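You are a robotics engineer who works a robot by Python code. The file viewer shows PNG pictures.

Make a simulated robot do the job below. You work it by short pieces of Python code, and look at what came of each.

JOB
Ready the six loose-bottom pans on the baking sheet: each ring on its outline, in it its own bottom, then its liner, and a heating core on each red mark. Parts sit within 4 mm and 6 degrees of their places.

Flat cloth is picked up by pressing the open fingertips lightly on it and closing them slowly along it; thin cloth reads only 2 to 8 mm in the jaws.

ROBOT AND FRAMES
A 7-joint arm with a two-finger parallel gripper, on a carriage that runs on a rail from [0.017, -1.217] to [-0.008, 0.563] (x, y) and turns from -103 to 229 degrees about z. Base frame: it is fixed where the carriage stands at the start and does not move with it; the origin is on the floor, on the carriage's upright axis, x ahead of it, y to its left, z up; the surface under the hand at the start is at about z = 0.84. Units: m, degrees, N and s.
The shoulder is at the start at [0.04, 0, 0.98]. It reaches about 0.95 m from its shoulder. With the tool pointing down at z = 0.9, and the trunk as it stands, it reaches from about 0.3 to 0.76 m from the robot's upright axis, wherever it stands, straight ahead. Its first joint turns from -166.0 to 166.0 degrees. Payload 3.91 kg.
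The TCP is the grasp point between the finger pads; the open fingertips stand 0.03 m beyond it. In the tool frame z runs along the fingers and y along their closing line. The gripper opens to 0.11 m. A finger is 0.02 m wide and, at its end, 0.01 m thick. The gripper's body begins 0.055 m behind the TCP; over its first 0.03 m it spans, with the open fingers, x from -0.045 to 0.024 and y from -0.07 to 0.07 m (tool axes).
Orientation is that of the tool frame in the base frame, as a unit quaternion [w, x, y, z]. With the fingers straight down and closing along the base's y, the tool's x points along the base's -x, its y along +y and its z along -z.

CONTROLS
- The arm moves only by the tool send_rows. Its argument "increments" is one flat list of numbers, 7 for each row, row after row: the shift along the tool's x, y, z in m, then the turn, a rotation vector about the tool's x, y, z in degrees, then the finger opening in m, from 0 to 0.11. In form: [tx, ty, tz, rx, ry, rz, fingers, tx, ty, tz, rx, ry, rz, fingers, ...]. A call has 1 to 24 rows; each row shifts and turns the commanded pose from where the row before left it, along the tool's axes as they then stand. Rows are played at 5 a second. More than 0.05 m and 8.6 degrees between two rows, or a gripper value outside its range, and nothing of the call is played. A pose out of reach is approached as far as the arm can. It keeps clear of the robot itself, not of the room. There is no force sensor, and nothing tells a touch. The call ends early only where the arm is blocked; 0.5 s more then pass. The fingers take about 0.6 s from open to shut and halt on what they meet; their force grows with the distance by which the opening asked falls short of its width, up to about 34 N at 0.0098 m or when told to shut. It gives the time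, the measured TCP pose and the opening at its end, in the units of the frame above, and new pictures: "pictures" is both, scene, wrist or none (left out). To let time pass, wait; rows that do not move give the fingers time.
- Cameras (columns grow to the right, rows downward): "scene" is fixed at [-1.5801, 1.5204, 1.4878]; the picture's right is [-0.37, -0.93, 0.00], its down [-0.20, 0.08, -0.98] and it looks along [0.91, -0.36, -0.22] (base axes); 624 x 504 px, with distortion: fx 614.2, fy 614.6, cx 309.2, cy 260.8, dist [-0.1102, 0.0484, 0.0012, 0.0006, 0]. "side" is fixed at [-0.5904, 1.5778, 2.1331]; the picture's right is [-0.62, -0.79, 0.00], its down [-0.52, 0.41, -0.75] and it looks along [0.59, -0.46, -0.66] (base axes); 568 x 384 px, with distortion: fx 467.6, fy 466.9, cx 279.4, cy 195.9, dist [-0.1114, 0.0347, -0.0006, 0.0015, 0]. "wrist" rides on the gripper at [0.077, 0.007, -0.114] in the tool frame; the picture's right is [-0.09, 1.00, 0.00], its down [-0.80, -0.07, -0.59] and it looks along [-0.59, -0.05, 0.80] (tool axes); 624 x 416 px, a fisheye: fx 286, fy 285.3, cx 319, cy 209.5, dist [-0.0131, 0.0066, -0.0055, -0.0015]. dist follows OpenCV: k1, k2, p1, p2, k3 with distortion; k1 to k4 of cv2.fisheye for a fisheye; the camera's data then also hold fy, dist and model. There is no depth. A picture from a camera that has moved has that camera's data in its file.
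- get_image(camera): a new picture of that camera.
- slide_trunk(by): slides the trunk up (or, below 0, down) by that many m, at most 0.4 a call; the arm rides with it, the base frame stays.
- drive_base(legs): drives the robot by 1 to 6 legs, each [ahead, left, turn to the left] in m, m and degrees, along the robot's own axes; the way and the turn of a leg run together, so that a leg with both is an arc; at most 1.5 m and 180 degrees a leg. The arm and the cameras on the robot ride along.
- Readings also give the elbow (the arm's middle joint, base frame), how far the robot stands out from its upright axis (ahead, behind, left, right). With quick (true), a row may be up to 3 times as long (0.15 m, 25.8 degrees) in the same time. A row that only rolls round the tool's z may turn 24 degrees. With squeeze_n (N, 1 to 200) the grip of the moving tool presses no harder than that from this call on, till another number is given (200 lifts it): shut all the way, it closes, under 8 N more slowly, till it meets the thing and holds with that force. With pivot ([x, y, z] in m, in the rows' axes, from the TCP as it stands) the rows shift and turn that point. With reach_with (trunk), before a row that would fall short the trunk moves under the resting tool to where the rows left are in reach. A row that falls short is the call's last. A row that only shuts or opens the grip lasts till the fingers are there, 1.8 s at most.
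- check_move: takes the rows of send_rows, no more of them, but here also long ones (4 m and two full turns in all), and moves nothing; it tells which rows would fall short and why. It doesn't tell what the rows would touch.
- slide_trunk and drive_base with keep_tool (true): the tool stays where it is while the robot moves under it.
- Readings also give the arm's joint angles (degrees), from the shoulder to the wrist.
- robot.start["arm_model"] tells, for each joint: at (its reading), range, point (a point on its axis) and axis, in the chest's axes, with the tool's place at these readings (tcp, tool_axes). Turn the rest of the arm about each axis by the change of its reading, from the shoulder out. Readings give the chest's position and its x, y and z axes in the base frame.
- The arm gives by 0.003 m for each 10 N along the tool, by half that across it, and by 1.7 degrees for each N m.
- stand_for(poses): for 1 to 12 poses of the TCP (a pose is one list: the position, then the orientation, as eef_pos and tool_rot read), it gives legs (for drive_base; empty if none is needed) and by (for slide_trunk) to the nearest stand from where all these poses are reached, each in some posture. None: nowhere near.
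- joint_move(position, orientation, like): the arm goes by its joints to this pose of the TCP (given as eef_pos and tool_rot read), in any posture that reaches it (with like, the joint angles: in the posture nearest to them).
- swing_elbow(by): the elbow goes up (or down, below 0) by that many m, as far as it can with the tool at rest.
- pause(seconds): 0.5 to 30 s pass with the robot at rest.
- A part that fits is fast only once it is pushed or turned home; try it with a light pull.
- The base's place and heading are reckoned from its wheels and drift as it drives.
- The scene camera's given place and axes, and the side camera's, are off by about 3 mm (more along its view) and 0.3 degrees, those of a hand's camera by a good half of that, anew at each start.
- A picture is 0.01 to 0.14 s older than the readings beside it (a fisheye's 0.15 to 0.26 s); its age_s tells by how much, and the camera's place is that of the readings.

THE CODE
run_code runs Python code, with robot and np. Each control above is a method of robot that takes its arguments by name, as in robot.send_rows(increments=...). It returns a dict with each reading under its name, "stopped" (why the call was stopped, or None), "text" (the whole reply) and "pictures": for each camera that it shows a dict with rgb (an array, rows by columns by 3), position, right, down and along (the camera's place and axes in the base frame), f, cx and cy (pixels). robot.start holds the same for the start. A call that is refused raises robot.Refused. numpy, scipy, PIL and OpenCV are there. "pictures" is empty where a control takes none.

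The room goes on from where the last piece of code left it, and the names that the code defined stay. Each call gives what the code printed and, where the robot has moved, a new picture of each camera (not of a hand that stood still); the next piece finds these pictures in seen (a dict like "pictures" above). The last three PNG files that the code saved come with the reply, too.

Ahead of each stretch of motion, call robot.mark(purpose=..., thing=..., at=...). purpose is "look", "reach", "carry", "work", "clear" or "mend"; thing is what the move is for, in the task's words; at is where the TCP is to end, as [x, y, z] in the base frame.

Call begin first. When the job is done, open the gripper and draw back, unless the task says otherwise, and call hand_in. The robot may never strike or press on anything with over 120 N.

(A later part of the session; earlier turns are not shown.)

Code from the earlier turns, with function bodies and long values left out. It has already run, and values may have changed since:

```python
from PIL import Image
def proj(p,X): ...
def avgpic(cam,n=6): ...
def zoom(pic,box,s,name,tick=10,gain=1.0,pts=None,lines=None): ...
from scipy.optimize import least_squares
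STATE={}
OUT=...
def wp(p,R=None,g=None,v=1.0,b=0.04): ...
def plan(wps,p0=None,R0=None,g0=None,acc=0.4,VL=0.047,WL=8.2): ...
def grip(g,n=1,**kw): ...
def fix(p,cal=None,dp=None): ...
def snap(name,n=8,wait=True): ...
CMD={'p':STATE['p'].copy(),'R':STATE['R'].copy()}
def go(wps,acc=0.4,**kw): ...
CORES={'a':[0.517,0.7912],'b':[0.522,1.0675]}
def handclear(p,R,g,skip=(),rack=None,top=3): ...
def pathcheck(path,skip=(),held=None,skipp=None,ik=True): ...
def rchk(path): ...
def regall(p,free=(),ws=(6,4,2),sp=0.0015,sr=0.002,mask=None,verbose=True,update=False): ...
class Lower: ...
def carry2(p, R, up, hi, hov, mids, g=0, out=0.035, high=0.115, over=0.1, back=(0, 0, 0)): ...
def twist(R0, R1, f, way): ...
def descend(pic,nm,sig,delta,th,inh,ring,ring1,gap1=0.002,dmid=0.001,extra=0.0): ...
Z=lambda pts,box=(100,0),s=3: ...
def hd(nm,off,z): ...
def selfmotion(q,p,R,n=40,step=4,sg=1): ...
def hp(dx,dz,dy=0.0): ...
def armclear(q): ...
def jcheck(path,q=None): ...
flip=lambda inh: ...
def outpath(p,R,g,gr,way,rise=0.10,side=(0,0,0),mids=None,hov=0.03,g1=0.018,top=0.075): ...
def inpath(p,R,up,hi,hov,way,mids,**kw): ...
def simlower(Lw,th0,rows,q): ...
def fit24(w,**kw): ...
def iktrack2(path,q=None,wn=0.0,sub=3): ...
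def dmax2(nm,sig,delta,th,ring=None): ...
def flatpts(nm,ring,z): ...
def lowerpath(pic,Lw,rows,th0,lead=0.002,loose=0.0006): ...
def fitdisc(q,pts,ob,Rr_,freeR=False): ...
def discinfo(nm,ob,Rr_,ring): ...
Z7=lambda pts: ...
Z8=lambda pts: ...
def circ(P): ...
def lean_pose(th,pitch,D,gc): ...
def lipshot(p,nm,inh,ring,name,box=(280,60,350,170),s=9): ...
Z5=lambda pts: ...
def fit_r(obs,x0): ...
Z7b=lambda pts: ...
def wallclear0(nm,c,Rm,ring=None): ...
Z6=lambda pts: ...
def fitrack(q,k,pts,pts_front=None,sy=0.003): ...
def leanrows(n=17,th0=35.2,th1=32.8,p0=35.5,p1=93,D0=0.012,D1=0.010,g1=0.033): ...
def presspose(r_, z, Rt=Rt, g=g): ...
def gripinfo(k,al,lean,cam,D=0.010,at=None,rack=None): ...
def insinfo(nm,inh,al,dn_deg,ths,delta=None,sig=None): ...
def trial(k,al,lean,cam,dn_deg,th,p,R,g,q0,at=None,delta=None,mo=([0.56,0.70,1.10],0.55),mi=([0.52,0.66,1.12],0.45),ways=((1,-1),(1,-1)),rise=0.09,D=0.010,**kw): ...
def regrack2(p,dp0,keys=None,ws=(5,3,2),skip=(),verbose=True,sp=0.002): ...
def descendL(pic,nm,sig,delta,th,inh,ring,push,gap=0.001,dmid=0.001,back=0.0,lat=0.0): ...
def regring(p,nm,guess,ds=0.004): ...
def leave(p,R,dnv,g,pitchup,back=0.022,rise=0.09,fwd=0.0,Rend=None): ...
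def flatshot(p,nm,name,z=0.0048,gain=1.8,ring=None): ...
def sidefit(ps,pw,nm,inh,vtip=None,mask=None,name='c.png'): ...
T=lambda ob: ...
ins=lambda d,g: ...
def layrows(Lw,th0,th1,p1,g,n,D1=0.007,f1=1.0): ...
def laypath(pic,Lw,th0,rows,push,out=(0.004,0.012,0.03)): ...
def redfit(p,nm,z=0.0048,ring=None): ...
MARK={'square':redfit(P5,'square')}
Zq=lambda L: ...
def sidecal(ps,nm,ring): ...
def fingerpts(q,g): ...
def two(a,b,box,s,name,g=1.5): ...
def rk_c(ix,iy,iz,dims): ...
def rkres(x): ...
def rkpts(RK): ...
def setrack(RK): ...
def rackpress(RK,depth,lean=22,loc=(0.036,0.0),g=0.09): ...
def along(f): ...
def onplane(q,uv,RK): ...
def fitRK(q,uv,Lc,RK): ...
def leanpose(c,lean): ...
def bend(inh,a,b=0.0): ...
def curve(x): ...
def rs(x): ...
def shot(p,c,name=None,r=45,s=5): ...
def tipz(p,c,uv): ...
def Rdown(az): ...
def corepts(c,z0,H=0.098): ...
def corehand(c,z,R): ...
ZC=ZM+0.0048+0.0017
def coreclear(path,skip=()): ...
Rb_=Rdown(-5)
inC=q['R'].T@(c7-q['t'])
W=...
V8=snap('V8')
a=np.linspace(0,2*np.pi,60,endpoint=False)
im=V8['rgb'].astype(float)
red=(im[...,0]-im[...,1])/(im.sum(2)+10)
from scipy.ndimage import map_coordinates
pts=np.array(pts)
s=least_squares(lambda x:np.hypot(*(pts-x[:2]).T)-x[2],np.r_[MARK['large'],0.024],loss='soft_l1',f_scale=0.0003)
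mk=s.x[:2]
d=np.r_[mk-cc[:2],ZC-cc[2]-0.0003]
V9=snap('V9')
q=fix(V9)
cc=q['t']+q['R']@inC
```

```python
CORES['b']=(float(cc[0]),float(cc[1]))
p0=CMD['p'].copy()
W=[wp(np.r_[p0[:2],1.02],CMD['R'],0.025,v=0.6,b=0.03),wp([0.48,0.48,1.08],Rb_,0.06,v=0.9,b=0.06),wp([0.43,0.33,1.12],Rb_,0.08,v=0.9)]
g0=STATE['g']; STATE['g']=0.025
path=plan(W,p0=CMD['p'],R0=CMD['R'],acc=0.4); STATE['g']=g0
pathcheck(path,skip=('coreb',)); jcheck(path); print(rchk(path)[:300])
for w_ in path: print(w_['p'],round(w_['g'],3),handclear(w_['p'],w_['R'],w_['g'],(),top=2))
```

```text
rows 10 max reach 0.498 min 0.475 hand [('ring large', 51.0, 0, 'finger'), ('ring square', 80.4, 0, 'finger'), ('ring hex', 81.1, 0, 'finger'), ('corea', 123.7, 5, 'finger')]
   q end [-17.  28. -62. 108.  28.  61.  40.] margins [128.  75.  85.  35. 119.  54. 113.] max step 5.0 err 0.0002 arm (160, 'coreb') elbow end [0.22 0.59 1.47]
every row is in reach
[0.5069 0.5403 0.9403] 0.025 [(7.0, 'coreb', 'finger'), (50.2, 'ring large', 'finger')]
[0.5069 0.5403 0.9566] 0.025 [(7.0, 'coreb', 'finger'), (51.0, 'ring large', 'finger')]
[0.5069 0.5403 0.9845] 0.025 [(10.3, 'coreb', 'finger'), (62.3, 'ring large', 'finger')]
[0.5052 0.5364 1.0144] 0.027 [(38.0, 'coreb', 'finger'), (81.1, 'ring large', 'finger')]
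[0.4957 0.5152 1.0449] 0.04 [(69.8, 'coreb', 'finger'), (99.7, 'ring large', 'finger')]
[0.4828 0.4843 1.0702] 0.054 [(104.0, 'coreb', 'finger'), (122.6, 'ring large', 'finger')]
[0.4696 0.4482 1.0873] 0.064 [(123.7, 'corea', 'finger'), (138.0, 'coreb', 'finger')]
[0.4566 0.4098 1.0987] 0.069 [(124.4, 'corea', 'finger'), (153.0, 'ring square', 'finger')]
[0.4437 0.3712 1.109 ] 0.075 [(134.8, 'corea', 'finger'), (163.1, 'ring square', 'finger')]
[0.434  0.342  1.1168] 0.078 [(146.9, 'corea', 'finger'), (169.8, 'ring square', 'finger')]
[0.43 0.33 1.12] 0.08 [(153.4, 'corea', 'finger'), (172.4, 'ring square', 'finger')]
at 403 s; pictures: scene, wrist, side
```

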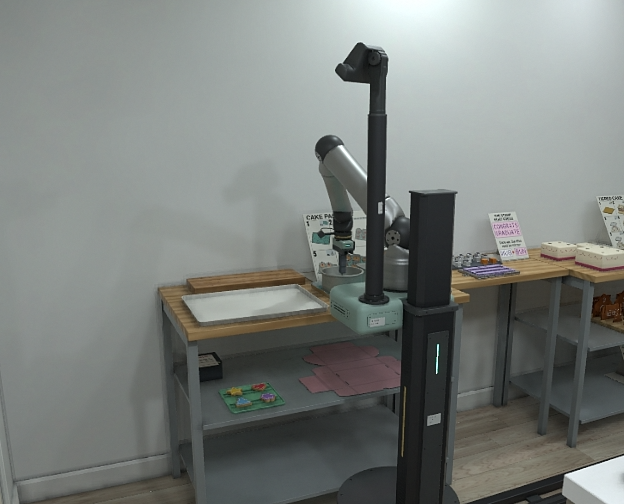

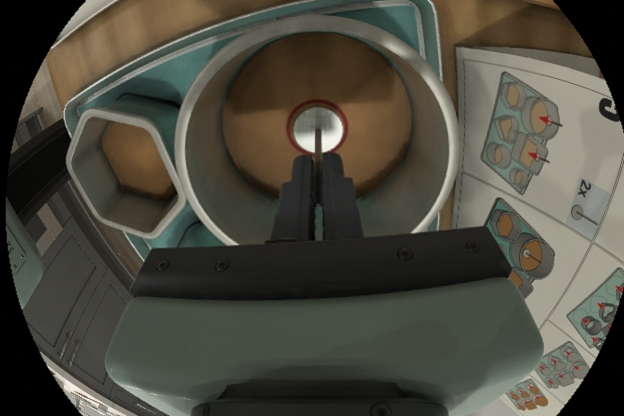

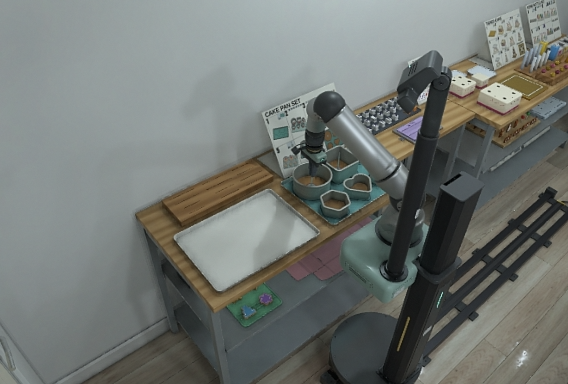

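```python
W=[wp(np.r_[p0[:2],1.03],CMD['R'],0.025,v=0.6,b=0.04),wp([0.45,0.525,1.16],Rb_,0.09,v=0.9)]
g0=STATE['g']; STATE['g']=0.025
path=plan(W,p0=CMD['p'],R0=CMD['R'],acc=0.4); STATE['g']=g0
pathcheck(path,skip=('coreb',)); jcheck(path); t_=rchk(path); print(t_[:300])
assert 'every row is in reach' in t_
robot.mark(purpose='clear',thing='heating core',at=[0.45,0.525,1.16])
grip(0.025)
r=go(W)
F1=snap('F1',wait=False); o=regall(F1,free=list(OUT),ws=(6,4,3,2))
zoom(F1,(130,0,510,270),3,'f1.png',tick=20,gain=1.2)
```

```text
rows 8 max reach 0.480 min 0.475 hand [('ring large', 50.9, 0, 'finger'), ('ring square', 80.4, 0, 'finger'), ('ring hex', 80.9, 0, 'finger'), ('corea', 197.9, 5, 'finger')]
   q end [-54.  18. -70. 112.  19.  63.  71.] margins [110.  75.  77.  35. 119.  52. 101.] max step 5.0 err 0.0002 arm (159, 'coreb') elbow end [0.14 0.65 1.5 ]
every row is in reach
grip 0.025 -> 0.0252 t 403.1 p [0.5084 0.5415 0.9386] None
rows 8 t 405.2 p [0.4507 0.5245 1.1598] err mm [ 0.7 -0.5 -0.2] deg [-0.23  0.25  0.22] open 0.0905 q [-53.1, 18.0, -69.3, 111.9, 18.8, 63.0, 71.3]
cam [ 3.99  1.85 -2.41  0.12  0.02 -0.06] outline pts 74 med 0.26
   [('large', 0.2, 0.2, 0.0), ('square', 1.0, 1.8, -1.0), ('small', 1.9, 0.3, -0.0), ('hex', 1.3, 1.9, 0.0), ('heart', 1.9, -0.3, -2.1), ('medium', 0.1, -0.1, 0.0)]
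at 405 s; pictures: scene, wrist, side, f1.png
```

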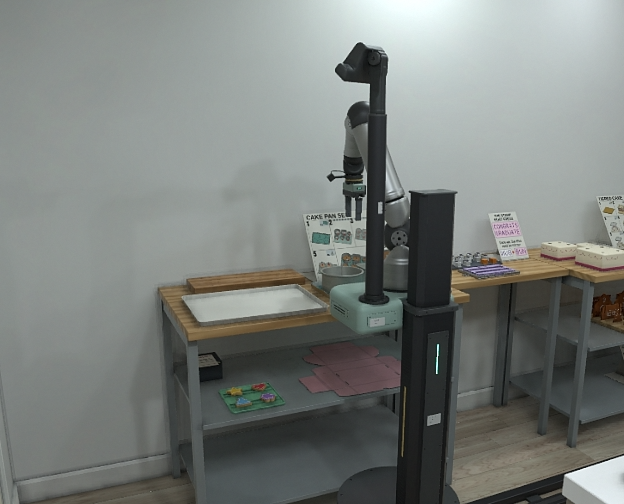

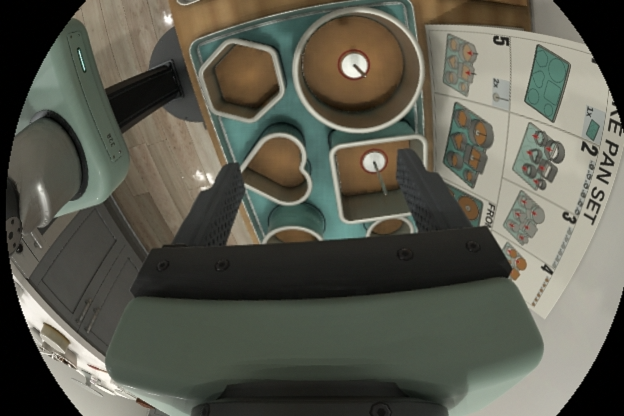

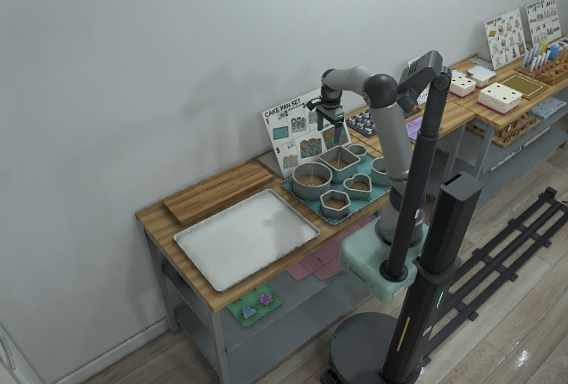

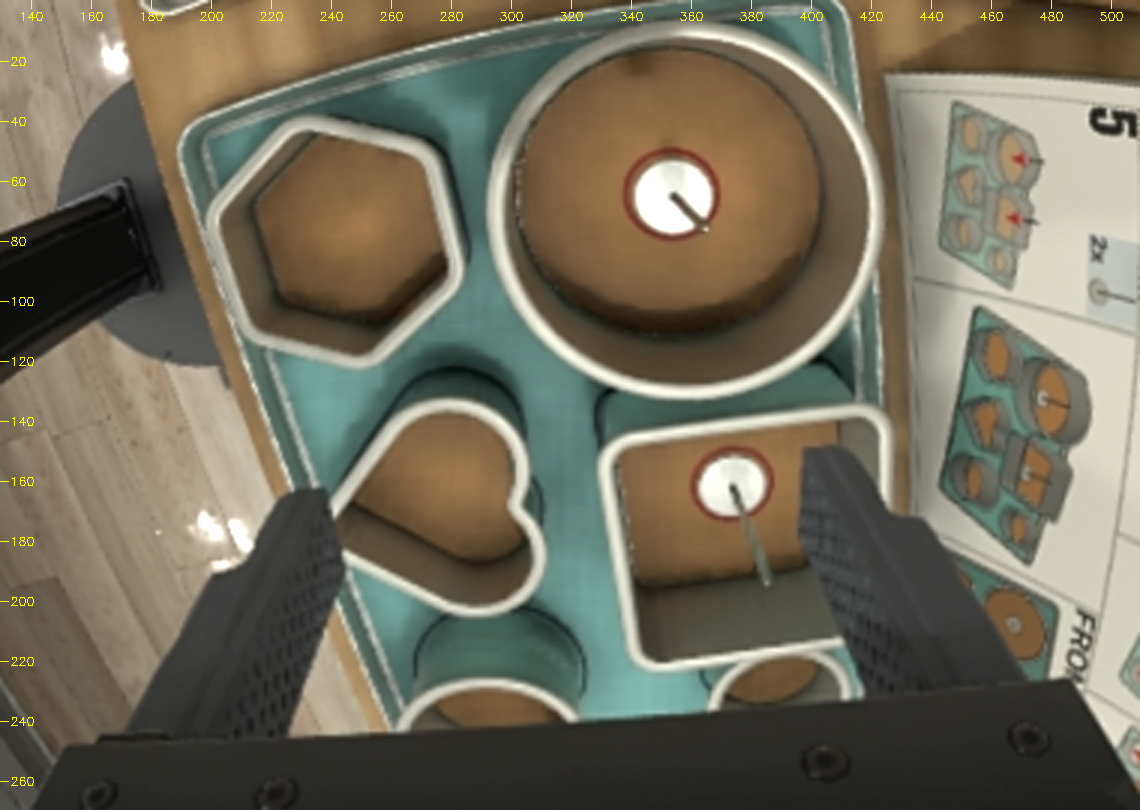

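```python
F2=snap('F2',n=16,wait=False); o=regall(F2,free=list(OUT),ws=(6,4,3,2))
q=fix(F2); G=F2['rgb'].astype(float).min(2)
ims=[]
for nm in ('large','square'):
    m=redfit(F2,nm)
    pts=[]
    for an in np.linspace(0,2*np.pi,60,endpoint=False):
        rr=np.linspace(0.012,0.024,61); P=np.c_[m[0]+rr*np.cos(an),m[1]+rr*np.sin(an),np.full(61,ZC)]
        uv=proj(q,P); v=map_coordinates(G,[uv[:,1],uv[:,0]],order=1)
        if v[0]<170: continue
        j=np.argmax(v<(v[0]+v.min())/2); pts.append(P[j,:2])
    pts=np.array(pts)
    s_=least_squares(lambda x:np.hypot(*(pts-x[:2]).T)-x[2],np.r_[m,0.0187],loss='soft_l1',f_scale=0.0003)
    print(nm,'core',s_.x.round(4),'off mark mm',((s_.x[:2]-m)*1e3).round(1),'off outline',((s_.x[:2]-OUT[nm][:2])*1e3).round(1),len(pts))
    u=proj(q,np.r_[m,ZC][None])[0].astype(int)
    ims.append(zoom(F2,(u[0]-30,u[1]-25,u[0]+30,u[1]+45),9,None,pts=proj(q,corepts(s_.x[:2],ZC))))
Image.fromarray(np.hstack(ims)).save('cores.png')
sd=avgpic('side',12); zoom(sd,(150,75,410,300),4,'side.png',tick=20,gain=1.3)
```

```text
cam [ 3.99  1.85 -2.41  0.12  0.01 -0.06] outline pts 74 med 0.26
   [('large', 0.2, 0.2, 0.0), ('square', 1.0, 1.8, -1.0), ('small', 1.9, 0.3, -0.0), ('hex', 1.3, 1.9, 0.0), ('heart', 1.9, -0.3, -2.1), ('medium', 0.1, -0.1, 0.0)]
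large mark [0.5091 0.5419] r 22.5 off ring [ 0.1 -0. ] off outline [0.4 0.1] n 83 rms 0.12
large core [0.5095 0.541  0.0189] off mark mm [ 0.4 -0.8] off outline [ 0.8 -0.7] 55
square mark [0.5225 0.3768] r 22.7 off ring [ 0.3 -0.8] off outline [1.3 1. ] n 66 rms 0.14
square core [0.5221 0.3767 0.019 ] off mark mm [-0.4 -0.1] off outline [0.9 0.9] 54
at 405 s; pictures: cores.png, side.png
```

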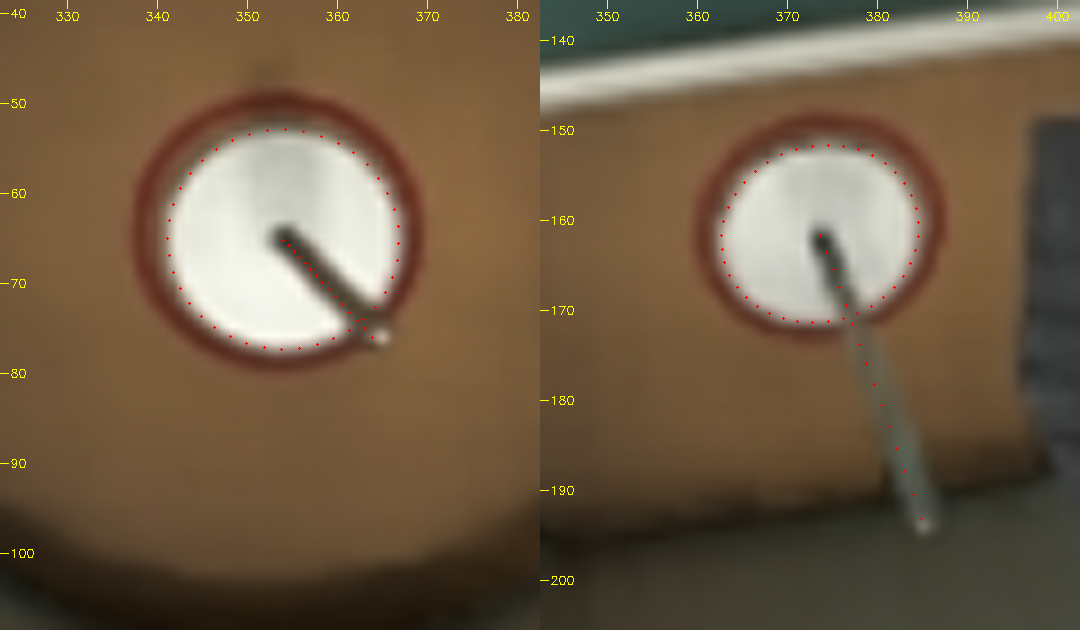

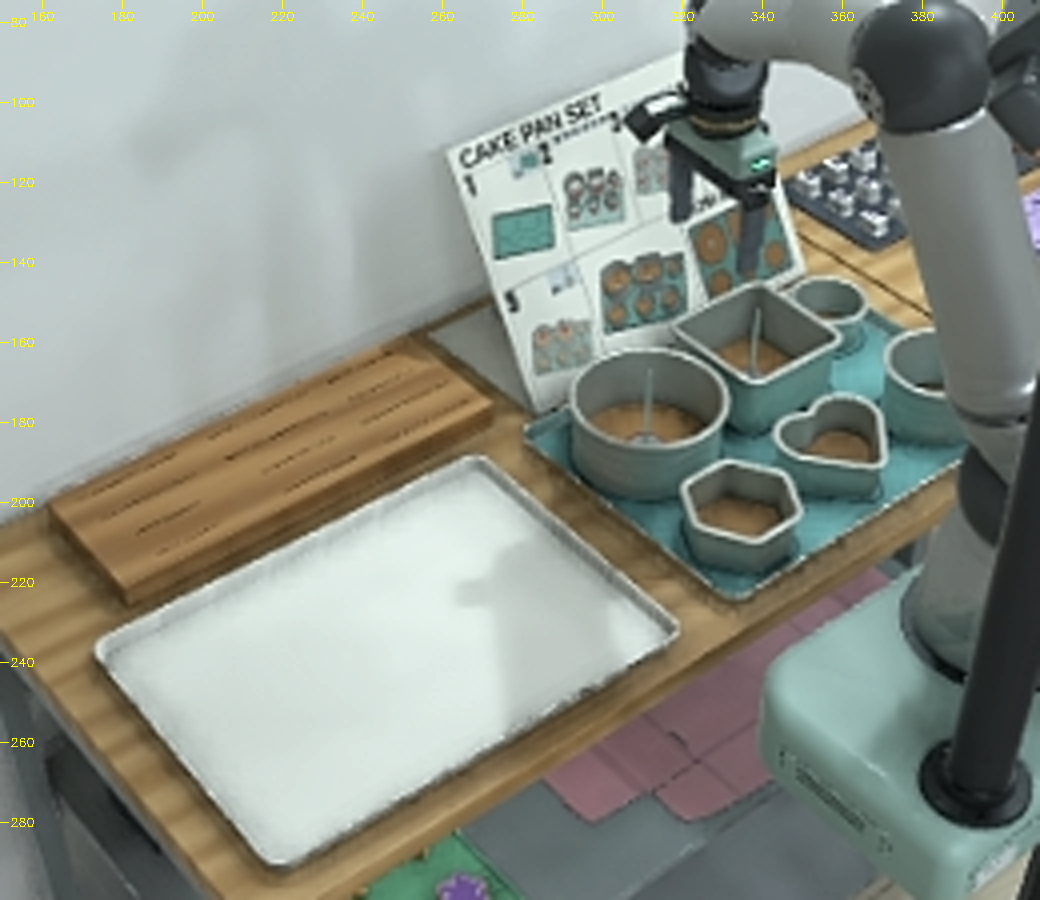

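Request:
hand_in()

```text
Handed in.
```

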